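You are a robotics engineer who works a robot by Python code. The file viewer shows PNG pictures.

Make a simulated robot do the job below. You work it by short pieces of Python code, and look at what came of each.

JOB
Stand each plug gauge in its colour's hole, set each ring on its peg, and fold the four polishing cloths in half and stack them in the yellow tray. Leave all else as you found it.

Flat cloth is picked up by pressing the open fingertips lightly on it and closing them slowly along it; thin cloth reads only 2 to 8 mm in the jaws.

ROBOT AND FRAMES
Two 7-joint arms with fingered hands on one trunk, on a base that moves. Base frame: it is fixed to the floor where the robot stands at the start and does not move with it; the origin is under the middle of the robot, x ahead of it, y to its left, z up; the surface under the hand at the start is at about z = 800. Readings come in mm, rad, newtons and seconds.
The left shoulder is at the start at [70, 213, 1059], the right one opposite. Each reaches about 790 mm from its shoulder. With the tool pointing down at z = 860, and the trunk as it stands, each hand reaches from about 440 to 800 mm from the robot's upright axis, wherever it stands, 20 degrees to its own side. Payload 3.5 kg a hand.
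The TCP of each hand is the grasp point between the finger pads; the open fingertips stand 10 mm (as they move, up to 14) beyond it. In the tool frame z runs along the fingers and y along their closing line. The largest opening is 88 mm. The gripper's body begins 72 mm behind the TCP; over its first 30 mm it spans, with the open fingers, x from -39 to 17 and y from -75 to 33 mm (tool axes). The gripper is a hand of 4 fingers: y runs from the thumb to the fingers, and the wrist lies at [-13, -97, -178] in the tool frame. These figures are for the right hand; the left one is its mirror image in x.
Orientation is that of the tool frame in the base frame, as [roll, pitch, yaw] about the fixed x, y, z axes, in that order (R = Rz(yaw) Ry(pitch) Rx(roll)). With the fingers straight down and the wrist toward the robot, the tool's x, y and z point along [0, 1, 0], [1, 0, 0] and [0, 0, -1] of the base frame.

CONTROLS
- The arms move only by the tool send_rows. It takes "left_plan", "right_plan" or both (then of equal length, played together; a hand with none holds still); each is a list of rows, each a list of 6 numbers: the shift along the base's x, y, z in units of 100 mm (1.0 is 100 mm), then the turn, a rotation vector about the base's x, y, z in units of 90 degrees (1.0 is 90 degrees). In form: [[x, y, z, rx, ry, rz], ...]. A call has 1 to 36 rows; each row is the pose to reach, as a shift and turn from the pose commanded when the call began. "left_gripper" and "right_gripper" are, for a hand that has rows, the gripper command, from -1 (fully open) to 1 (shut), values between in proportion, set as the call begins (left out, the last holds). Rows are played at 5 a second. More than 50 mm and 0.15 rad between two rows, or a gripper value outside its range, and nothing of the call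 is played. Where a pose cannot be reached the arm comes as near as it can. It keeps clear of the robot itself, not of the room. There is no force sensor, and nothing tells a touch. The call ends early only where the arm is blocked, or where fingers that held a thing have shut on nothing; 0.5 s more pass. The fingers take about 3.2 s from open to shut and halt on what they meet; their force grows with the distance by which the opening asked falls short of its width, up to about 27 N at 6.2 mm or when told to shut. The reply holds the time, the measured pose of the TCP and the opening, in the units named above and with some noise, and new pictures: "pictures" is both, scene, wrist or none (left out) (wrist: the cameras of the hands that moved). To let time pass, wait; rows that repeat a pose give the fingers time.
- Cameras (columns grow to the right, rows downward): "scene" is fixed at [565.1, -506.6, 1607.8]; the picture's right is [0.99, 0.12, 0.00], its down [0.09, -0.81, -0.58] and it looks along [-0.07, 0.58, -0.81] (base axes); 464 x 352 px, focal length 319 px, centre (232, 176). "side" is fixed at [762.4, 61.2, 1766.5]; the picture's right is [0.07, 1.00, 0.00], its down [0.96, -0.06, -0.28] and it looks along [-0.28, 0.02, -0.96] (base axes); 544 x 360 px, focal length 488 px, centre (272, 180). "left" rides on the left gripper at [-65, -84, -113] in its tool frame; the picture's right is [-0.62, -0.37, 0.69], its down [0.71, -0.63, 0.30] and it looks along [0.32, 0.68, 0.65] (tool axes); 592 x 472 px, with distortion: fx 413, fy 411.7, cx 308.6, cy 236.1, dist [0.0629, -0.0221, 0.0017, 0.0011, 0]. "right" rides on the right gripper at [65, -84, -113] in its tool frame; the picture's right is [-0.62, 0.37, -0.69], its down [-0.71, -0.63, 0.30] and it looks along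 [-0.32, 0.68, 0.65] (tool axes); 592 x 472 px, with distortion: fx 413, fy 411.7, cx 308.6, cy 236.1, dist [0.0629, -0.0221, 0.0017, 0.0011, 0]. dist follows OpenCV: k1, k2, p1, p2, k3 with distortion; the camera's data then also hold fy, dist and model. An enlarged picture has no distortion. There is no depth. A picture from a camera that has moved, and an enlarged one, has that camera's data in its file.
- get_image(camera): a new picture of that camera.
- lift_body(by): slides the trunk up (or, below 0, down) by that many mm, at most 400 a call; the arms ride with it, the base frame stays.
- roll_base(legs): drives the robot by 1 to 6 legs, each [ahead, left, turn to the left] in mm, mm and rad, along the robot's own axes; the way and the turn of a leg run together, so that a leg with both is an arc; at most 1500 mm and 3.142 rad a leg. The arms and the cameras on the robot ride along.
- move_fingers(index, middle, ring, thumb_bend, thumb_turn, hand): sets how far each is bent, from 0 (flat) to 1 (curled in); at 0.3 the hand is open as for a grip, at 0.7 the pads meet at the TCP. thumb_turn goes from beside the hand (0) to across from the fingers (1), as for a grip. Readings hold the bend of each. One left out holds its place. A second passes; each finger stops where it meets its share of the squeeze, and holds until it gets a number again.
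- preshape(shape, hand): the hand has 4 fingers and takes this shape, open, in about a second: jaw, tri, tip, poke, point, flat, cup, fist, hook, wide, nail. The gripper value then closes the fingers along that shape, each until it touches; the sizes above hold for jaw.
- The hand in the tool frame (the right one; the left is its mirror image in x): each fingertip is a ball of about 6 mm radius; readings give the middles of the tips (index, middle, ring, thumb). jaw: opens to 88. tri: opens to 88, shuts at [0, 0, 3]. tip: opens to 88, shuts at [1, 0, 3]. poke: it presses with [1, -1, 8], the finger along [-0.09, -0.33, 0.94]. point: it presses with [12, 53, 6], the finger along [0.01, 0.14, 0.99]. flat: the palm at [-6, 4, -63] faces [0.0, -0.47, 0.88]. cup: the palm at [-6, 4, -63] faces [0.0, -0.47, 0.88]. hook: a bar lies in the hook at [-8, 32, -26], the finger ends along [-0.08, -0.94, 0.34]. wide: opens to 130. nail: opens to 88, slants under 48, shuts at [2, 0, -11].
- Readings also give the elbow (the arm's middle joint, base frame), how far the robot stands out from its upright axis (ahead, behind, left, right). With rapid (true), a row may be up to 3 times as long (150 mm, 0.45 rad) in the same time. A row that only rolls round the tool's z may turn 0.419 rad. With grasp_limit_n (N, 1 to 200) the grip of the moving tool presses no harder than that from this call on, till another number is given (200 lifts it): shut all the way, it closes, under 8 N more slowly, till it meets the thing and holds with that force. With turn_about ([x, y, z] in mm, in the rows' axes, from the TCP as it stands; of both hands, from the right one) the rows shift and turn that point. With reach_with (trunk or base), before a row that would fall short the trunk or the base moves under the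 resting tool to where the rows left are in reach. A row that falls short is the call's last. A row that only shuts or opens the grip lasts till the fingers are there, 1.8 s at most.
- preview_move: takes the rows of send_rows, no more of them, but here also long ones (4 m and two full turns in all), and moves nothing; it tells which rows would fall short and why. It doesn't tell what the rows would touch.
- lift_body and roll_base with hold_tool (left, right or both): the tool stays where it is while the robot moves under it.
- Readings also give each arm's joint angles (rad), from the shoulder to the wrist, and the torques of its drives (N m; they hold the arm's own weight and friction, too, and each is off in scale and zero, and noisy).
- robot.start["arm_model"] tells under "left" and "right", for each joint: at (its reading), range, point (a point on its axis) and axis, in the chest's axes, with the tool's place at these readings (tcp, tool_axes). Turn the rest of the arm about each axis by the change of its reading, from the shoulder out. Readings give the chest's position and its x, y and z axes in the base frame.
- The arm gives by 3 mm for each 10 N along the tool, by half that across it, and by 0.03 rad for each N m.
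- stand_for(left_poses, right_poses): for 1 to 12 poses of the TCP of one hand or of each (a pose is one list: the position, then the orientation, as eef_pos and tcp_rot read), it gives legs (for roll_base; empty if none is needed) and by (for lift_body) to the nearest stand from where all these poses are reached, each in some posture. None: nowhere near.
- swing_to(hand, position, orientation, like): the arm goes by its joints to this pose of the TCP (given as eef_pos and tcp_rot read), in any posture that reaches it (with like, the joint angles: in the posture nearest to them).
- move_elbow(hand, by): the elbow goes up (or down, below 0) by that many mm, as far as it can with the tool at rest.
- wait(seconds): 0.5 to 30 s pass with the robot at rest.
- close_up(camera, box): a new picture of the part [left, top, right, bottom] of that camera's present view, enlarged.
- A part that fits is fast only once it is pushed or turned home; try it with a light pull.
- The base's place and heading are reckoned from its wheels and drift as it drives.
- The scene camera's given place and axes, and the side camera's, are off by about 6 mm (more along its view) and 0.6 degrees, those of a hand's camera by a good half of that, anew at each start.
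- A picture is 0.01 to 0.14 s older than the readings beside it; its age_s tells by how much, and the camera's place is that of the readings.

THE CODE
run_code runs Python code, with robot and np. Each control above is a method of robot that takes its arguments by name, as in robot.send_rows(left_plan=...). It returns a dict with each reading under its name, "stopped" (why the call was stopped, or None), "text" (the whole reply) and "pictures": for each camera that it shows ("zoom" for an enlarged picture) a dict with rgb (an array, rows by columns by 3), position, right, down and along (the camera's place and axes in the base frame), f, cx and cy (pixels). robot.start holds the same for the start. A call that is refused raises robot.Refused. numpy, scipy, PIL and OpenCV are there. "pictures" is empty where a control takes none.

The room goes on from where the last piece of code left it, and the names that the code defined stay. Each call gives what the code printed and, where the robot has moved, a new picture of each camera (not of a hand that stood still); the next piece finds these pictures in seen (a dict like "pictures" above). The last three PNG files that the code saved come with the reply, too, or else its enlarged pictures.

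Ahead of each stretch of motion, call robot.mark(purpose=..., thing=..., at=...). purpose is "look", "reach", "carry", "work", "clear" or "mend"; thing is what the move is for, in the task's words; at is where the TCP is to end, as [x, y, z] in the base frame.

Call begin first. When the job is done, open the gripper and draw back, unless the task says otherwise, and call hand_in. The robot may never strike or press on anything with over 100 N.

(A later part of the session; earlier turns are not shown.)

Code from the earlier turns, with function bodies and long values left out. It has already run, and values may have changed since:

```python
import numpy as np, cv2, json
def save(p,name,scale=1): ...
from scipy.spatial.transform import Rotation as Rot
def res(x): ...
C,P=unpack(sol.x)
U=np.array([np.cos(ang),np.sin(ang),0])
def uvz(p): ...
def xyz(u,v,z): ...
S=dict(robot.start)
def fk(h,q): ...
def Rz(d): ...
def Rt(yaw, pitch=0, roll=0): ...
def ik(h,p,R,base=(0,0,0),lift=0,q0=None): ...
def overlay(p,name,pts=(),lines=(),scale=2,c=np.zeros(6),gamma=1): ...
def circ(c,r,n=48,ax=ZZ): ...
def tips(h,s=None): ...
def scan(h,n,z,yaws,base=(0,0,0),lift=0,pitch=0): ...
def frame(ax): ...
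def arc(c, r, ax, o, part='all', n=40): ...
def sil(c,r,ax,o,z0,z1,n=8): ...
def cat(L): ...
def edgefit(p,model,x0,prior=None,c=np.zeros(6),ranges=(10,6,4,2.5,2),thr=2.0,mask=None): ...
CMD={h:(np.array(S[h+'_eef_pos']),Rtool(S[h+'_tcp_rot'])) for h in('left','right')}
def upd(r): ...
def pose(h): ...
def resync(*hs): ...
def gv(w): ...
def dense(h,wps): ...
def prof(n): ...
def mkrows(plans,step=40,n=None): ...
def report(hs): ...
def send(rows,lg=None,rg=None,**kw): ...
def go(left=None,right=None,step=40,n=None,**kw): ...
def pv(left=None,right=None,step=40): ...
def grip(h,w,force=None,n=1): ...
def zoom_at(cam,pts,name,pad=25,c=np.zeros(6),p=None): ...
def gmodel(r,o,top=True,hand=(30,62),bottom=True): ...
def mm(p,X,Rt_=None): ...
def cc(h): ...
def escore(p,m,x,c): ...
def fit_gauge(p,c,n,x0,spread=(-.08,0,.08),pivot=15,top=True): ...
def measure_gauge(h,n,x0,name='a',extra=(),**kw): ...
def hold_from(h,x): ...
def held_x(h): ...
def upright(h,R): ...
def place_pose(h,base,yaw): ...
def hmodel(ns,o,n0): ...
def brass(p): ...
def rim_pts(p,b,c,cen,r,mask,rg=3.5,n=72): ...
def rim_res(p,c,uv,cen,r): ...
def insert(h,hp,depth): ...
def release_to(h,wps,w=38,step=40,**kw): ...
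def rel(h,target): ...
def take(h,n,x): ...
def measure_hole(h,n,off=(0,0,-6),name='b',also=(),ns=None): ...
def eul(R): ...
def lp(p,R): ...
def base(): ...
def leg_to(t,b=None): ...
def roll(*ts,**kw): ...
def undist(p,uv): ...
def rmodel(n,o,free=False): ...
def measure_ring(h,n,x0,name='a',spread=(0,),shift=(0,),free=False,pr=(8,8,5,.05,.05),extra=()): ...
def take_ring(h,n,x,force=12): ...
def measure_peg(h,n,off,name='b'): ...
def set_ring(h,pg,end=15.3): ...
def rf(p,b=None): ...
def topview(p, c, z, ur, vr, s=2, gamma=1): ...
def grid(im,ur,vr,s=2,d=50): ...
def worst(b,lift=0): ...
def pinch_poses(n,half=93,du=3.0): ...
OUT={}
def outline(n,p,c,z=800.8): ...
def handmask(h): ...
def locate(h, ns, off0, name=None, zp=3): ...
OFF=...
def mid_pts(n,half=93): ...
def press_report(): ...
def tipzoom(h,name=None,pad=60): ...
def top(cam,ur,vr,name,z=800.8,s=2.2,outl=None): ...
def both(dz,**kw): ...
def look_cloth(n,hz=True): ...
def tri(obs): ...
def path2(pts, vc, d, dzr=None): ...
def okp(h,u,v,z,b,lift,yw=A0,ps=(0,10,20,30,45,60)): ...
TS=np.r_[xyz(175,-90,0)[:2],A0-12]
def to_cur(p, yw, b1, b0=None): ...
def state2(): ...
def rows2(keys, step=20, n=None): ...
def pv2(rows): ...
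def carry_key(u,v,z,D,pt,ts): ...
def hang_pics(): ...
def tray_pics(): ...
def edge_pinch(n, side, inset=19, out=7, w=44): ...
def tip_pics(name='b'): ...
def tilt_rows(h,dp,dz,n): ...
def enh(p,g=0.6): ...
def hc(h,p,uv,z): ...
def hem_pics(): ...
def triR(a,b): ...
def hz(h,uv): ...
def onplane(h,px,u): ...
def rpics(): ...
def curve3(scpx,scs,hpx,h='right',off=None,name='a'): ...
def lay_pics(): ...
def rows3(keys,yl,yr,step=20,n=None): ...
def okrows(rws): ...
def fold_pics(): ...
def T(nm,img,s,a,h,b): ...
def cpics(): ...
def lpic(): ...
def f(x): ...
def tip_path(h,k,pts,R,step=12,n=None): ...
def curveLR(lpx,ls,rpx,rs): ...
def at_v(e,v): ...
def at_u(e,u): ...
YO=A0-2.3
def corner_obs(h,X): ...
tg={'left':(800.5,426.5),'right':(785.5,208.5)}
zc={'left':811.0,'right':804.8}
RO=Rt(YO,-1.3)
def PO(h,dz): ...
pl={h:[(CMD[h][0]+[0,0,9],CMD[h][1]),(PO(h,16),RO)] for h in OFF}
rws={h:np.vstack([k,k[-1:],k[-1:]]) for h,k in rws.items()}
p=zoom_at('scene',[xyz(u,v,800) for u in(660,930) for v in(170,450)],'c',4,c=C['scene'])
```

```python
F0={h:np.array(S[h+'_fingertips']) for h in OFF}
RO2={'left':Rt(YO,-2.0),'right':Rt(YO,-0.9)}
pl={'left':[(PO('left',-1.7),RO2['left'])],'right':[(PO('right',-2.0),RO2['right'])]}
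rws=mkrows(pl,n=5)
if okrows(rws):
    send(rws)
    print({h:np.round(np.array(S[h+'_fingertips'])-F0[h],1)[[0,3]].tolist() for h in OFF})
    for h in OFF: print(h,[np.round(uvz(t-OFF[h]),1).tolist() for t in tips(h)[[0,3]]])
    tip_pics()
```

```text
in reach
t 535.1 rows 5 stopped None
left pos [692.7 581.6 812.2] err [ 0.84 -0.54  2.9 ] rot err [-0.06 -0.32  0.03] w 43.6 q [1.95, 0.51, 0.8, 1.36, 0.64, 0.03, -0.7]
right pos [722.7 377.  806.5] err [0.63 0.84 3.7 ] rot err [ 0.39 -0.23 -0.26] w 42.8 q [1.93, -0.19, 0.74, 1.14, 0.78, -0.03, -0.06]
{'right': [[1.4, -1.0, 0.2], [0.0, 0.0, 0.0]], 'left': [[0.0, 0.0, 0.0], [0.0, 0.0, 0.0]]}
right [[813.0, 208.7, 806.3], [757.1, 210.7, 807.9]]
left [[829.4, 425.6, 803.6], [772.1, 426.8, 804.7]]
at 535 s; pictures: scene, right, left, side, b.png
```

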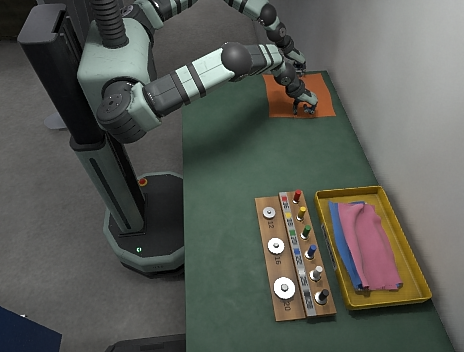

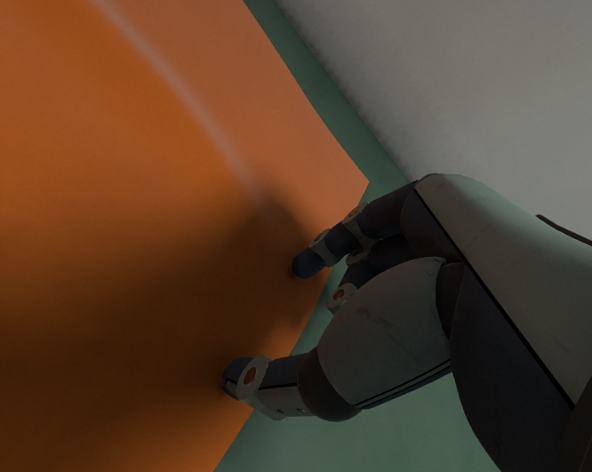

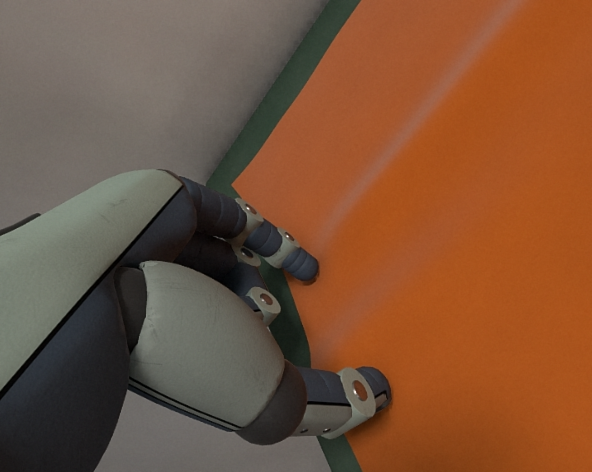

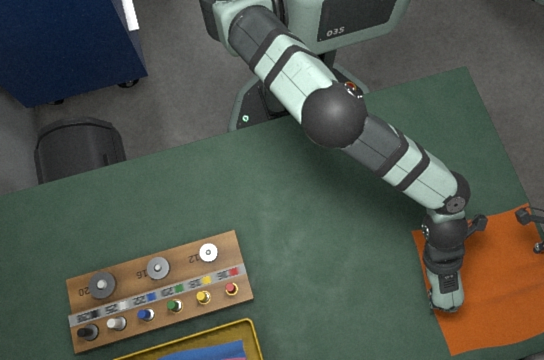

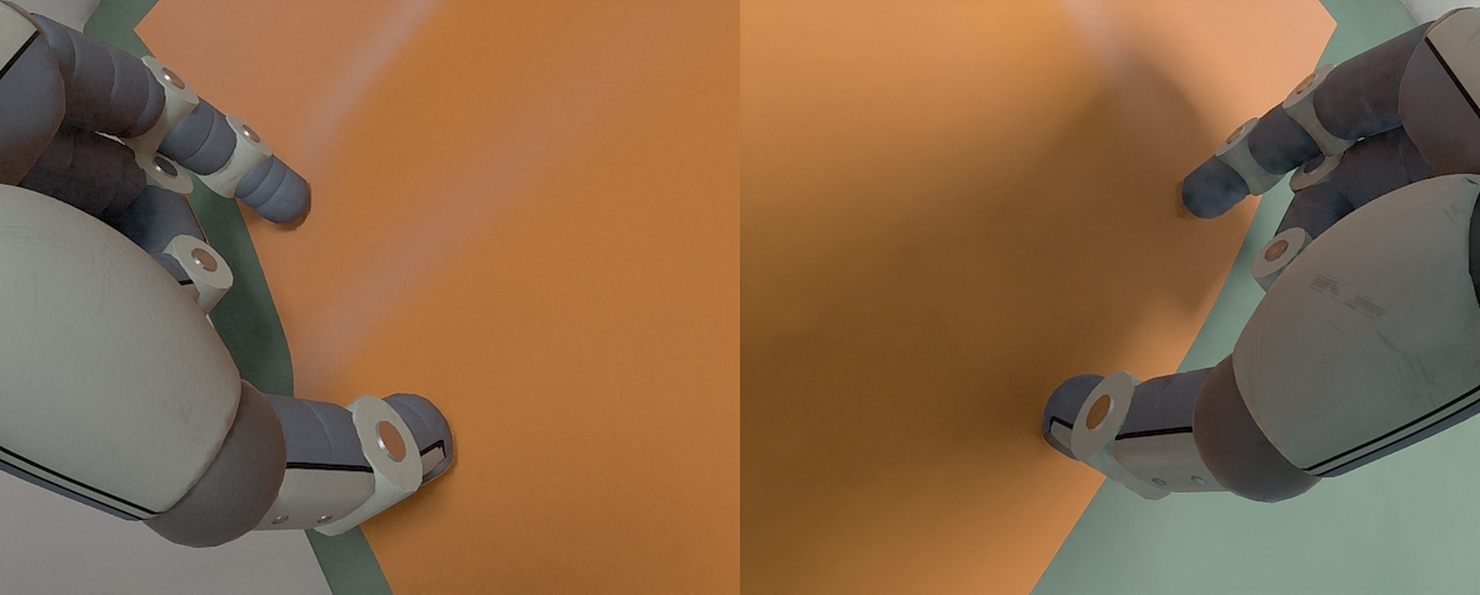

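```python
both([0]*5,lg=18,rg=18)
print({h:np.array(S[h+'_fingertips'])[[0,3]].tolist() for h in OFF})
tip_pics()
```

```text
t 537.0 rows 5 stopped None
left pos [692.6 581.7 810.9] err [ 0.74 -0.44  1.6 ] rot err [-0.11 -0.04 -0.08] w 15.9 q [1.95, 0.51, 0.8, 1.36, 0.65, 0.03, -0.7]
right pos [723.  376.9 805.1] err [0.93 0.74 2.3 ] rot err [ 0.29 -0.01 -0.31] w 17.0 q [1.93, -0.19, 0.74, 1.14, 0.78, -0.04, -0.06]
{'right': [[1.0, 9.1, 2.2], [-0.1, -9.1, 0.9]], 'left': [[-0.8, 10.2, 1.3], [-0.8, -9.0, 1.6]]}
at 538 s; pictures: scene, right, left, side, b.png
```

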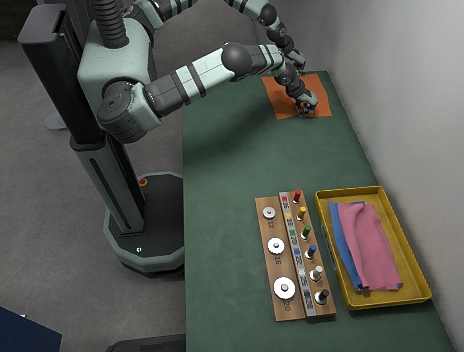

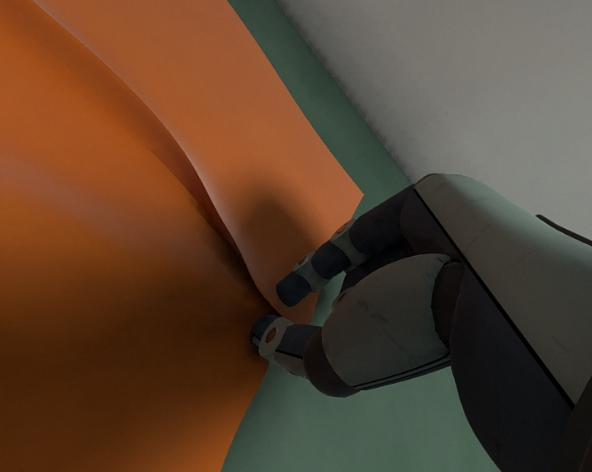

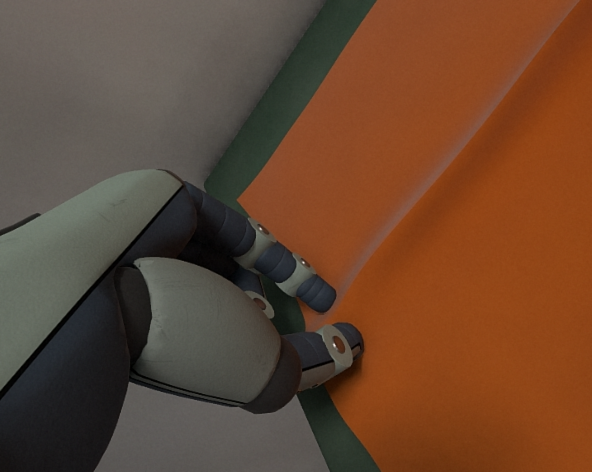

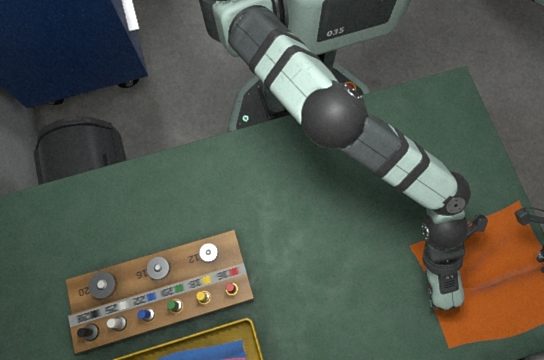

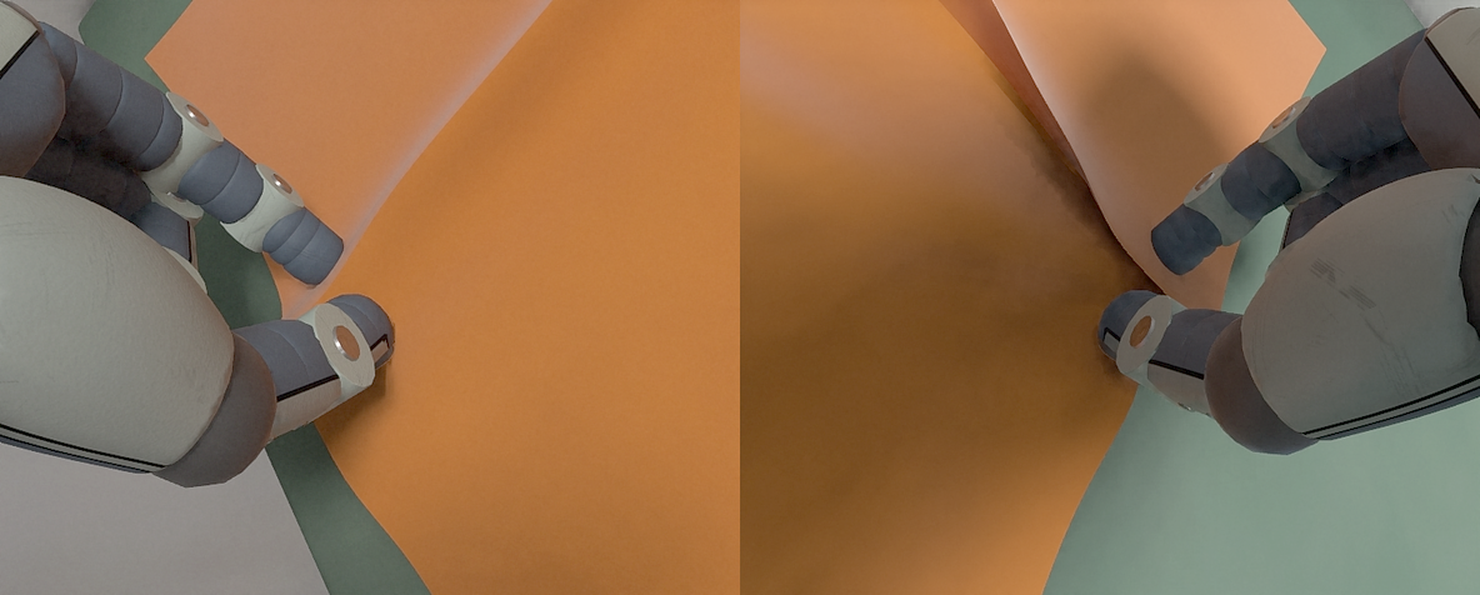

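```python
both([0]*4,lg=0,rg=0)
print({h:np.array(S[h+'_fingertips'])[[0,3]].tolist() for h in OFF})
tip_pics()
top('scene',(640,950),(160,470),'a',s=2.5)
top('side',(640,950),(160,470),'c',s=2.5)
```

```text
t 539.0 rows 4 stopped None
left pos [692.2 581.5 811.8] err [ 0.34 -0.64  2.5 ] rot err [-0.11 -0.04 -0.08] w 8.5 q [1.95, 0.51, 0.8, 1.36, 0.65, 0.03, -0.7]
right pos [723.9 377.3 806.9] err [1.83 1.14 4.1 ] rot err [ 0.45 -0.22 -0.31] w 7.0 q [1.93, -0.19, 0.74, 1.14, 0.78, -0.04, -0.06]
{'right': [[0.9, 7.9, 3.0], [0.0, -7.6, 1.8]], 'left': [[-1.2, 7.8, 1.6], [0.2, -8.0, 2.2]]}
at 539 s; pictures: scene, right, left, side, b.png, a.png, c.png
```

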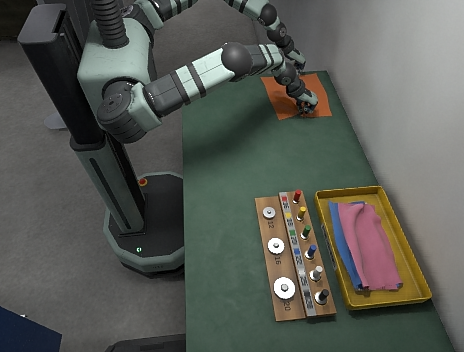

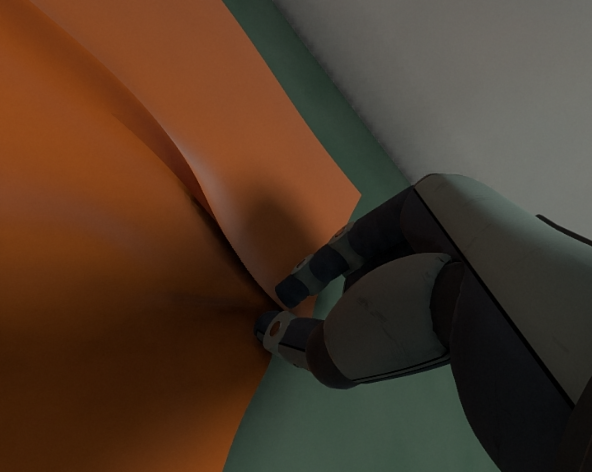

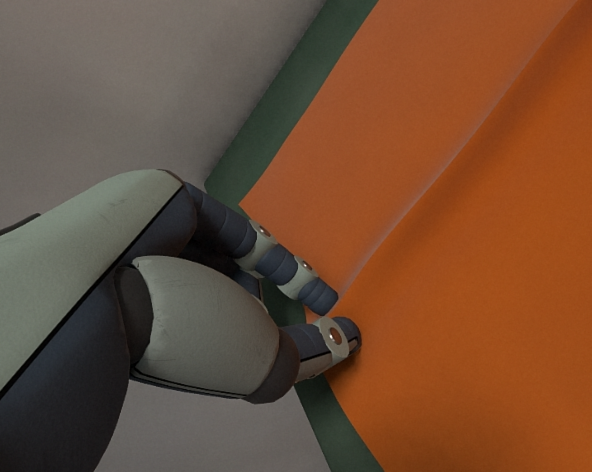

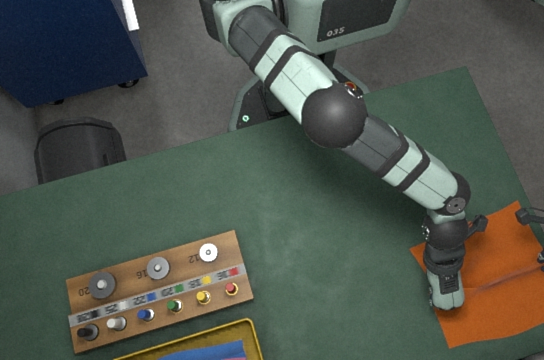

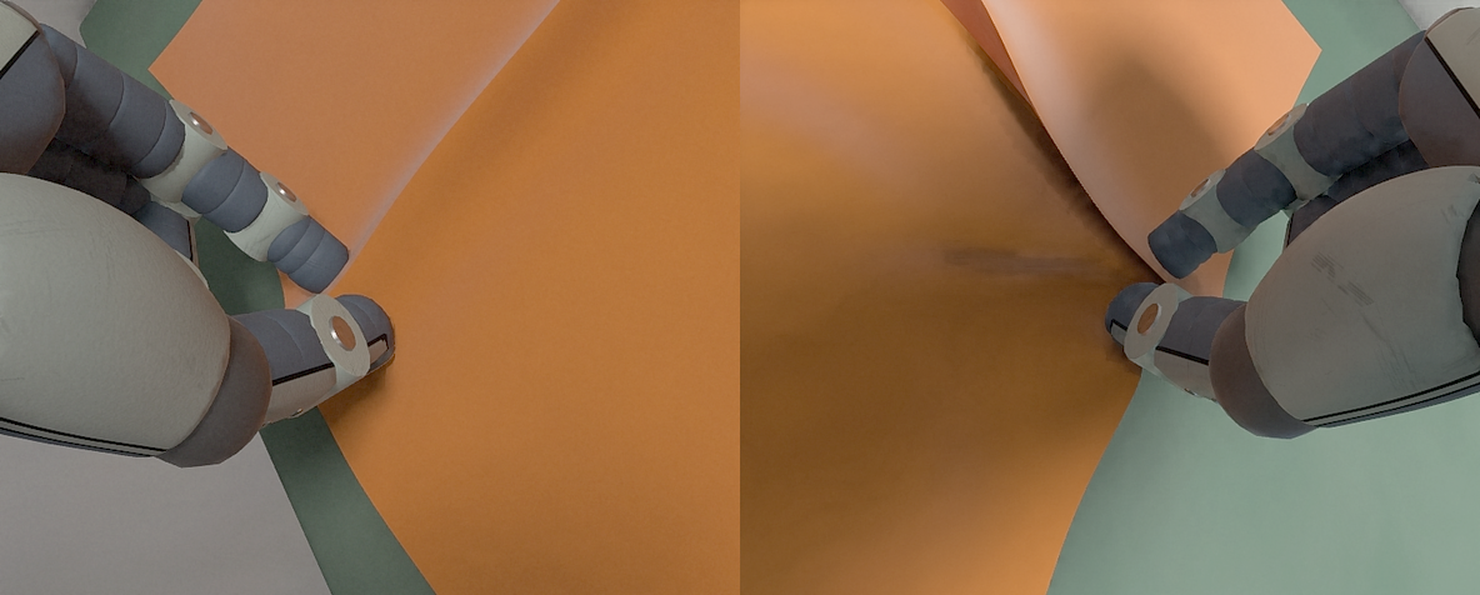

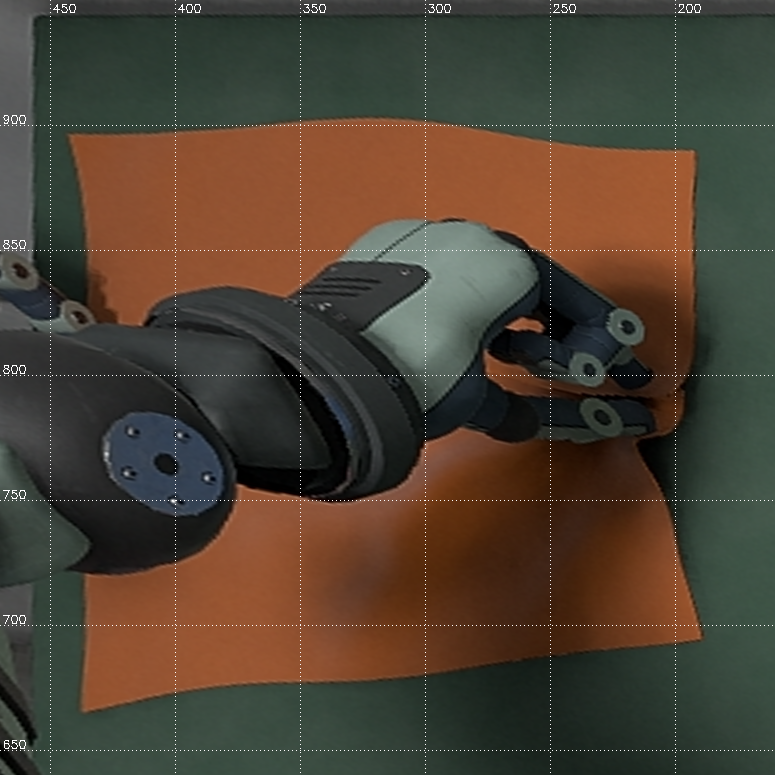

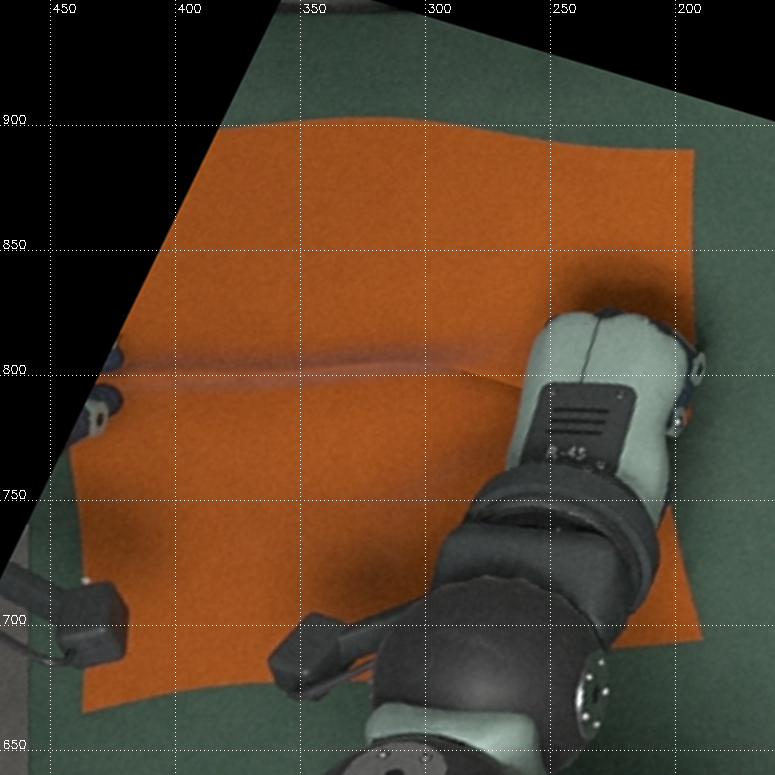

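```python
RL=Rt(YO,0.0)
p0,R_0=CMD['left']
def PL(u,v,zt):
    p=xyz(u,v,800)+OFF['left'];p[2]=zt;return p
P=[PL(800.5,426.5,815),PL(800,426,817),PL(797,425,817.5),PL(792,424,817.5),PL(787,423,817.5),PL(784,422.5,817),PL(782.8,422.5,815),PL(782.8,422.5,811.5),PL(782.8,422.5,809.3)]
rv=Rot.from_matrix(RL@R_0.T).as_rotvec()/(np.pi/2)
rows=np.array([np.r_[(p-p0)/100,rv*min(1,(i+1)/6)] for i,p in enumerate(P)])
if okrows({'left':rows}):
    robot.mark(purpose="mend",thing="orange polishing cloth",at=list(map(float,P[-1])))
    send({'left':rows},lg=38.5)
    print({h:np.array(S[h+'_fingertips'])[[0,3]].tolist() for h in OFF})
    for h in OFF: print(h,[np.round(uvz(t-OFF[h]),1).tolist() for t in tips(h)[[0,3]]])
    tip_pics()
    top('scene',(640,950),(160,470),'a',s=2.5)
    top('side',(640,950),(160,470),'c',s=2.5)
```

```text
in reach
t 541.1 rows 9 stopped None
left pos [676.2 574.2 811.4] err [ 0.7  -0.09  2.1 ] rot err [-0.19 -0.24  0.03] w 39.6 q [1.98, 0.56, 0.8, 1.51, 0.63, 0.13, -0.66]
{'right': [[0.9, 7.9, 3.0], [0.0, -7.6, 1.8]], 'left': [[0.2, 25.3, 3.2], [-0.1, -25.8, 1.9]]}
right [[795.4, 209.8, 808.1], [779.9, 209.6, 809.4]]
left [[808.8, 421.4, 803.5], [757.7, 423.2, 804.6]]
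at 541 s; pictures: scene, left, side, b.png, a.png, c.png
```

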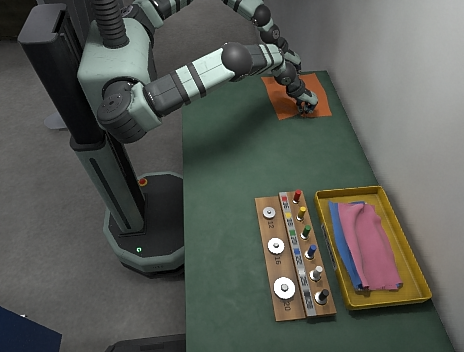

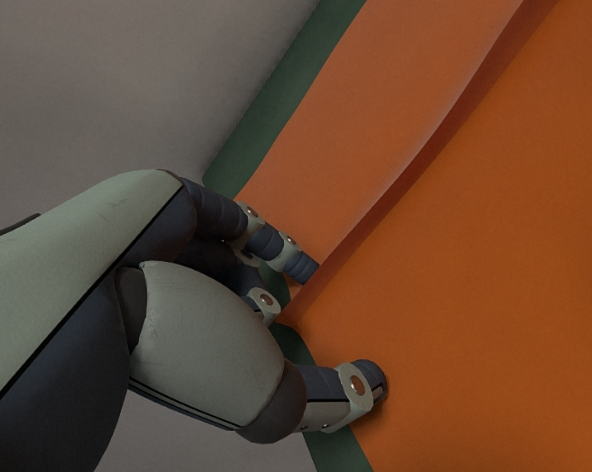

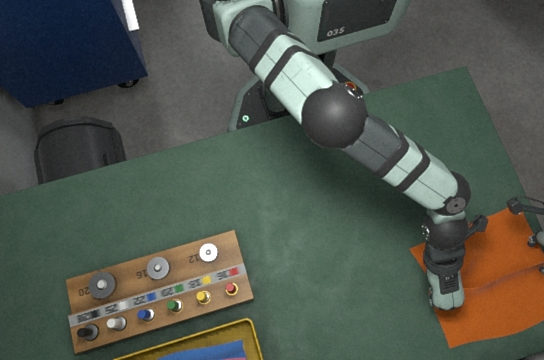

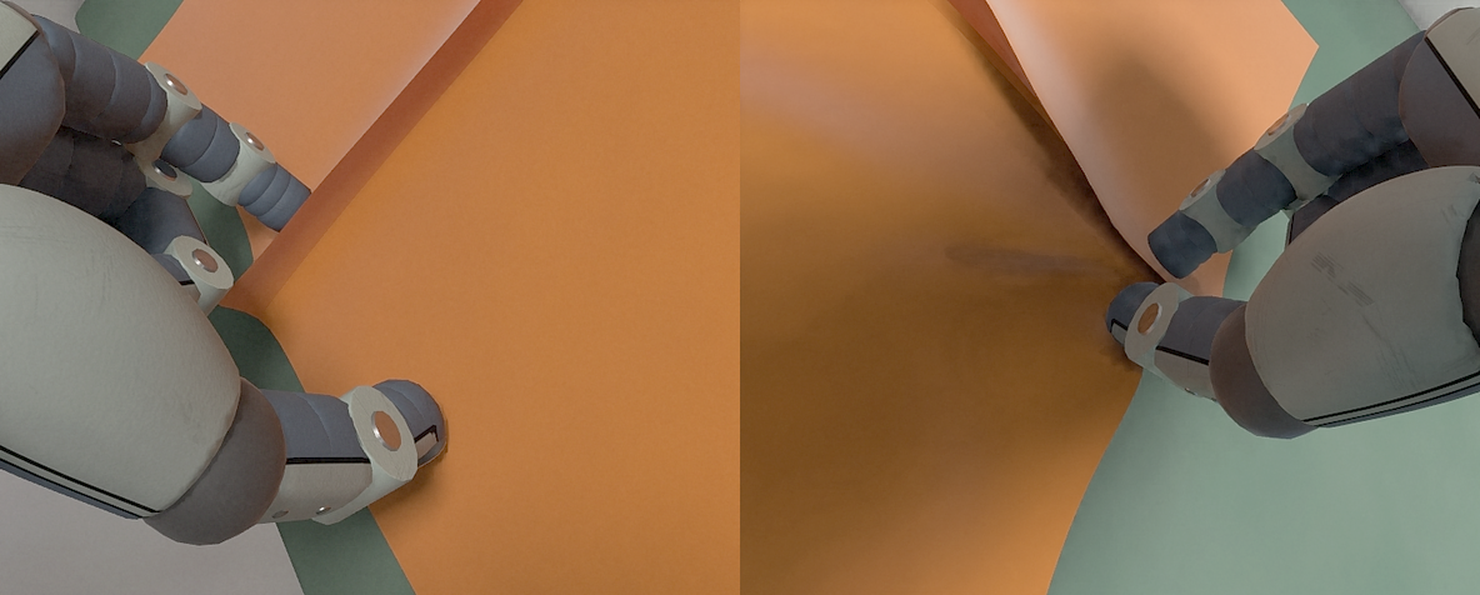

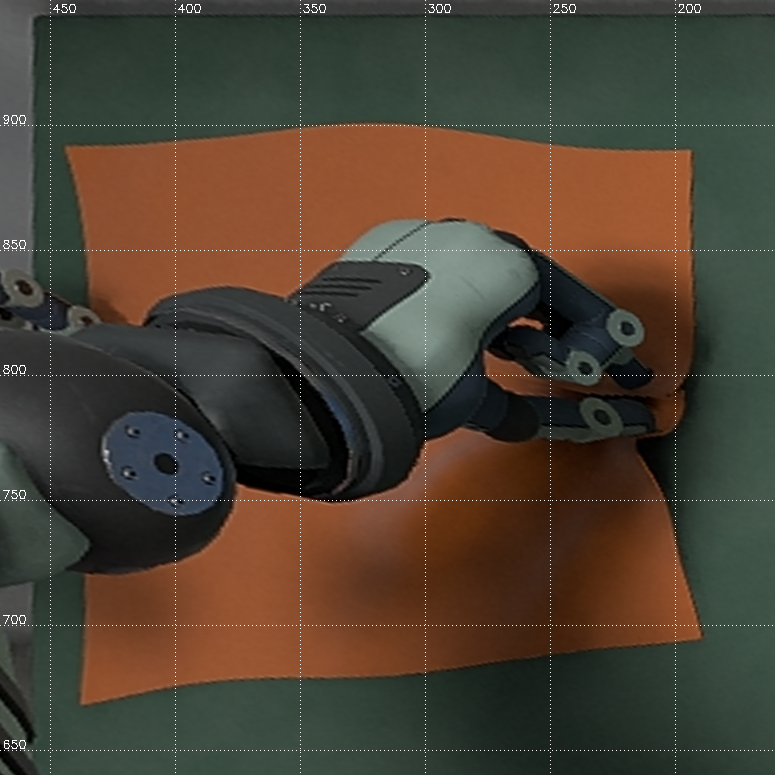

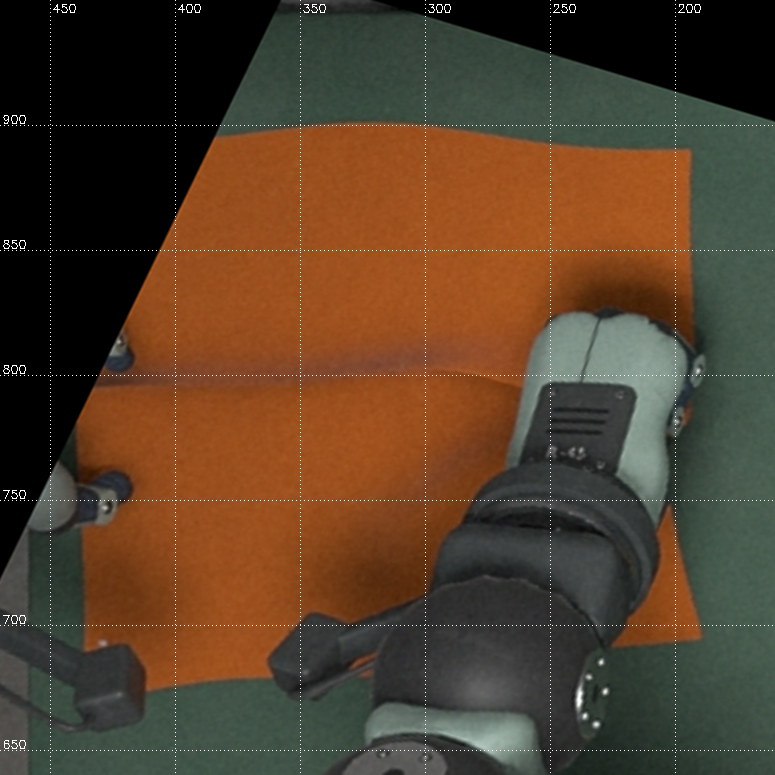

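```python
p0,R_0=CMD['left']
rv=Rot.from_matrix(Rt(YO,1.3)@R_0.T).as_rotvec()/(np.pi/2)
rows=np.array([np.r_[0,0,z/100,rv] for z in(-0.8,-1,-1.2,-1.2,-1.2,-1.2,-1.2,-1.2)])
send({'left':rows},lg=0)
print({h:np.array(S[h+'_fingertips'])[[0,3]].tolist() for h in OFF})
tip_pics()
top('scene',(640,950),(160,470),'a',s=2.5)
top('side',(640,950),(160,470),'c',s=2.5)
```

```text
t 543.2 rows 8 stopped None
left pos [675.8 573.6 812. ] err [ 0.3  -0.69  3.9 ] rot err [ 0.02 -0.11 -0.08] w 19.0 q [1.98, 0.57, 0.79, 1.53, 0.62, 0.16, -0.66]
{'right': [[0.9, 7.9, 3.0], [0.0, -7.6, 1.8]], 'left': [[-2.0, 5.0, 1.9], [0.0, -24.5, 1.7]]}
at 544 s; pictures: scene, left, side, b.png, a.png, c.png
```

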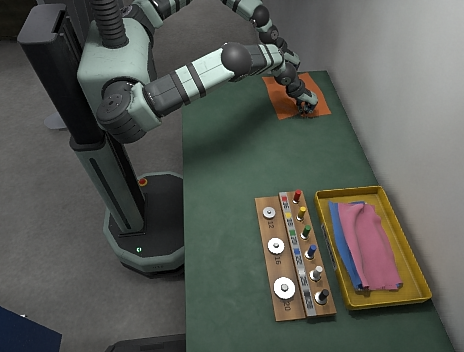

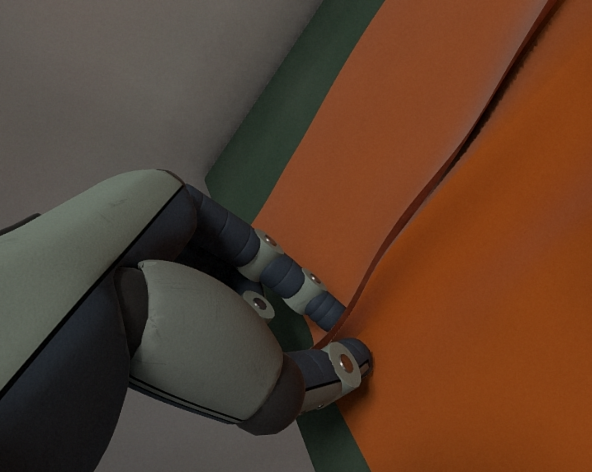

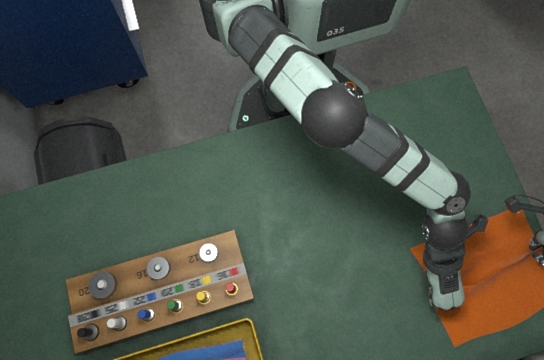

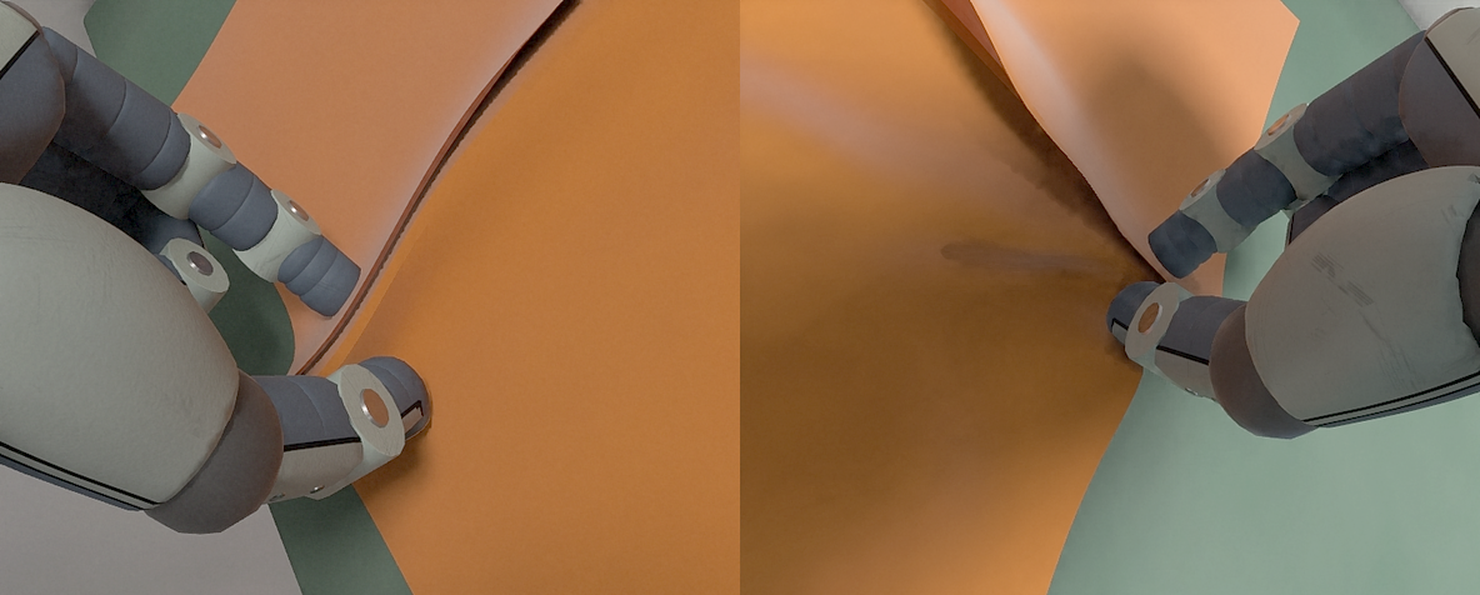

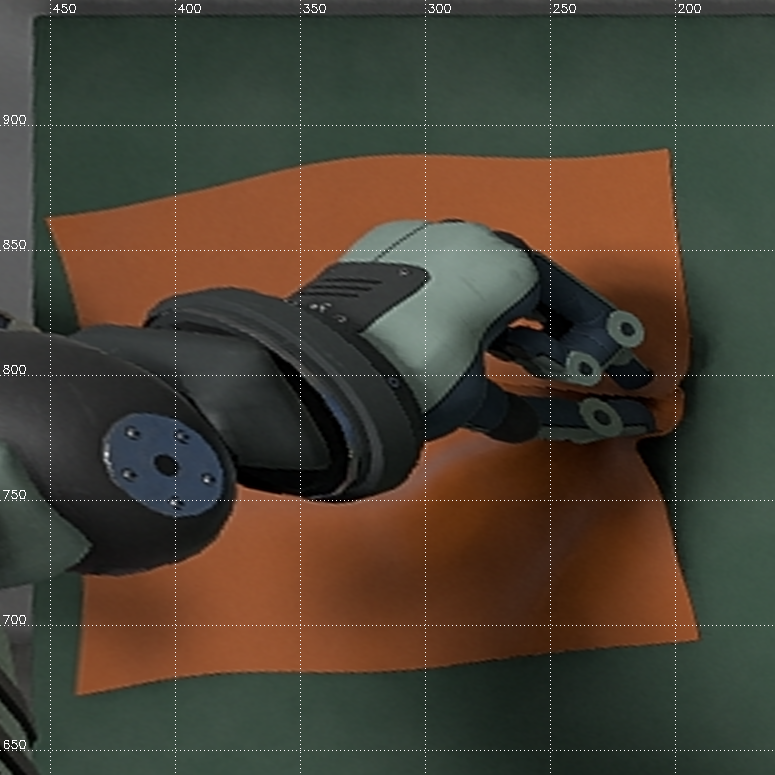

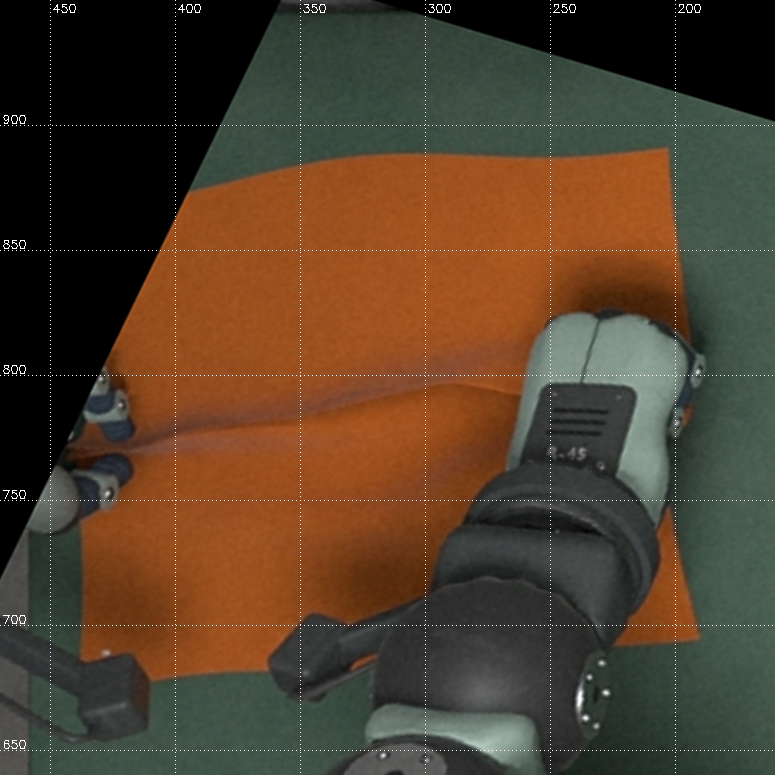

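```python
robot.mark(purpose="carry",thing="orange polishing cloth",at=list(map(float,CMD['right'][0]+[0,0,25])))
both([1.2,2.0,2.6,3.2,3.8,4.5,6,9,15,22,26])
print({h:np.array(S[h+'_fingertips'])[[0,3]].tolist() for h in OFF})
tip_pics()
top('side',(640,950),(160,470),'c',s=2.5)
p=zoom_at('scene',[xyz(u,v,800) for u in(660,930) for v in(170,450)],'a',4,c=C['scene']);save(enh(p),'a.png',1.8)
```

```text
t 546.4 rows 11 stopped None
left pos [675.6 574.5 833.9] err [ 0.1   0.21 -0.2 ] rot err [0.11 0.03 0.03] w 0.0 q [2.04, 0.58, 0.8, 1.54, 0.66, 0.13, -0.65]
right pos [721.7 376.8 828.6] err [-0.37  0.64 -0.2 ] rot err [ 0.18  0.26 -0.2 ] w 6.6 q [1.98, -0.18, 0.76, 1.16, 0.81, -0.08, -0.06]
{'right': [[-0.1, 7.9, 3.2], [0.1, -4.8, 0.9]], 'left': [[-2.5, -2.2, 2.2], [0.3, -14.6, 1.8]]}
at 546 s; pictures: scene, right, left, side, b.png, c.png, a.png
```

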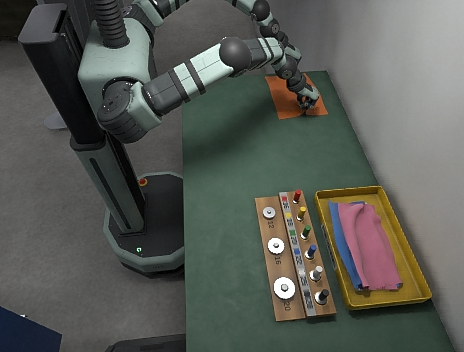

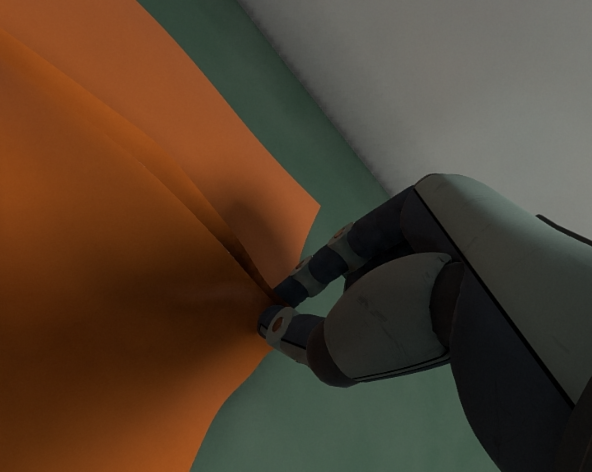

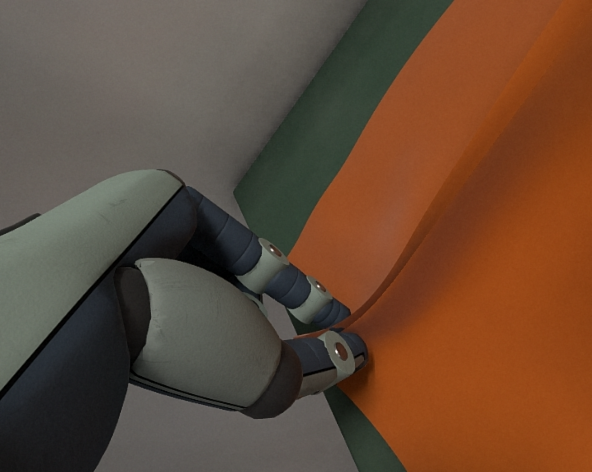

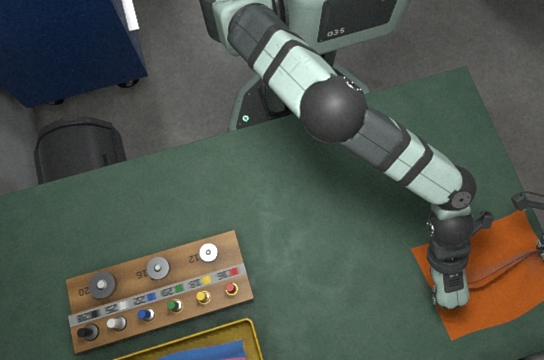

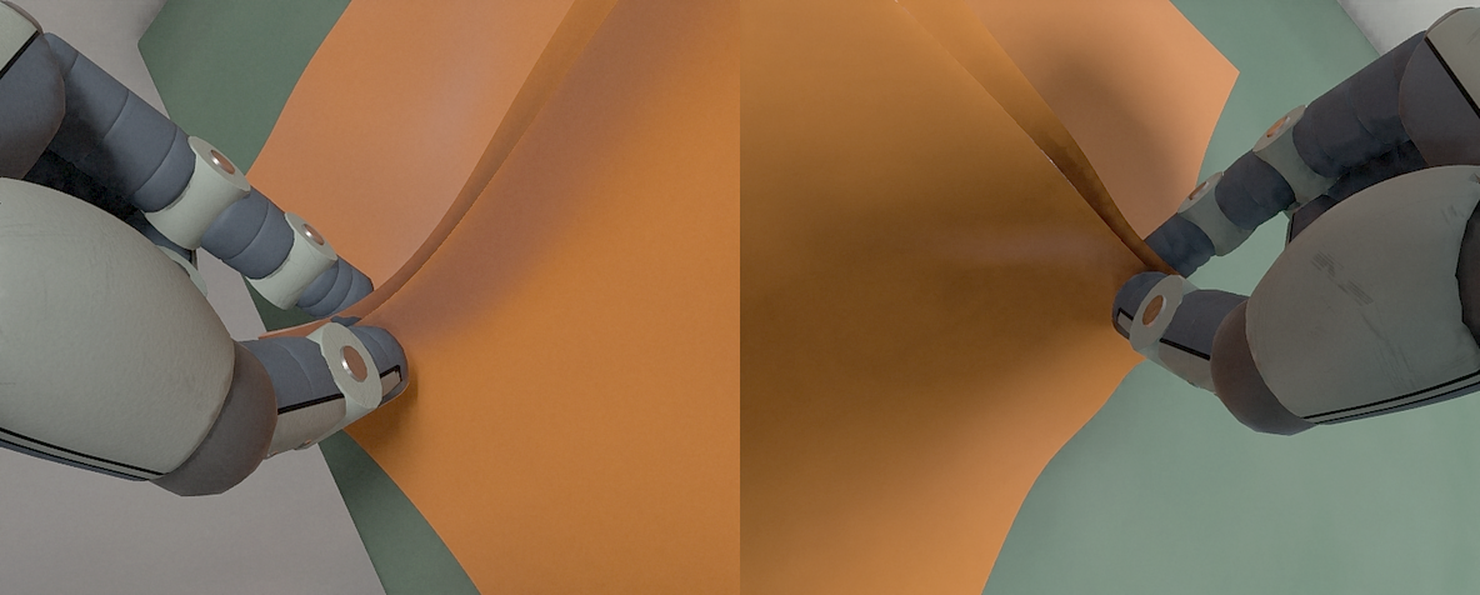

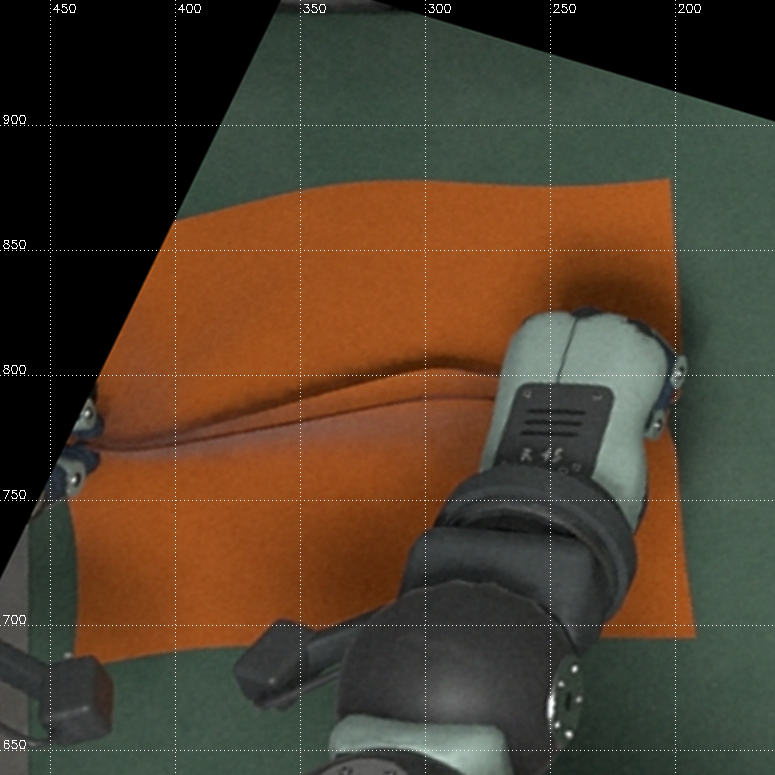

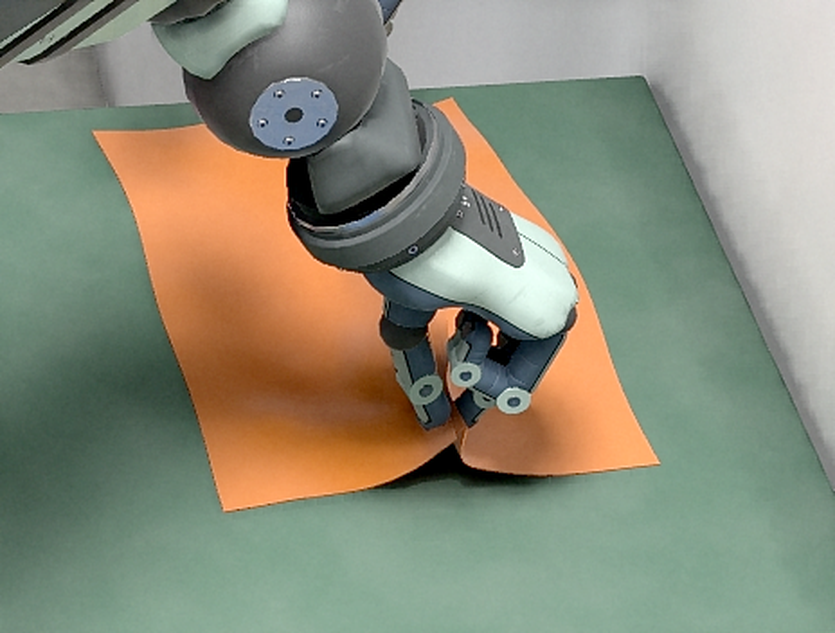

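```python
OFFO={h:OFF[h].copy() for h in OFF}
PY={'left':-8.4,'right':1.5}     # pinch point along tool y
OFF['left']=OFFO['left']-PY['left']*np.r_[U[:2],0];OFF['left'][2]=1.5
OFF['right']=OFFO['right']-PY['right']*np.r_[U[:2],0];OFF['right'][2]=-4.5
s=state2();print(s)
ck=carry_key(770,-301,1000,212,15,TS);print(ck)
keys=[(s[0],s[1],880,213,1.0,2),(s[0]+2,s[1]-10,945,212,2,6),ck]
rws=rows2(keys,step=26)
if okrows(rws):
    robot.mark(purpose="carry",thing="orange polishing cloth",at=list(map(float,xyz(865,-407,838))))
    send(rws)
    print({h:np.array(S[h+'_fingertips'])[[0,3]].tolist() for h in OFF})
    hang_pics();tip_pics('c')
```

```text
[780.7  315.5  832.95 214.37   3.37]
(np.float64(794.0013639953584), np.float64(103.8063051827414), 1000, 212, np.float64(12.52671299384738), 15)
in reach
t 550.5 rows 15 stopped None
left pos [ 720.1  364.4 1001.5] err [-0.07  0.67 -0.  ] rot err [ 0.15  0.08 -0.24] w 0.0 q [2.26, -0.08, 1.05, 1.31, 1.2, 0.1, -0.01]
right pos [797.4 180.1 995.1] err [-0.31  0.19 -0.4 ] rot err [-0.    0.14 -0.07] w 6.5 q [2.42, 0.51, 0.62, 1.58, 0.45, -0.03, -0.64]
{'right': [[-0.1, 7.9, 3.2], [1.1, -6.0, 0.9]], 'left': [[-2.5, -2.2, 2.2], [0.9, -14.2, 2.0]]}
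at 552 s; pictures: scene, right, left, side, a.png, b.png, c.png
```

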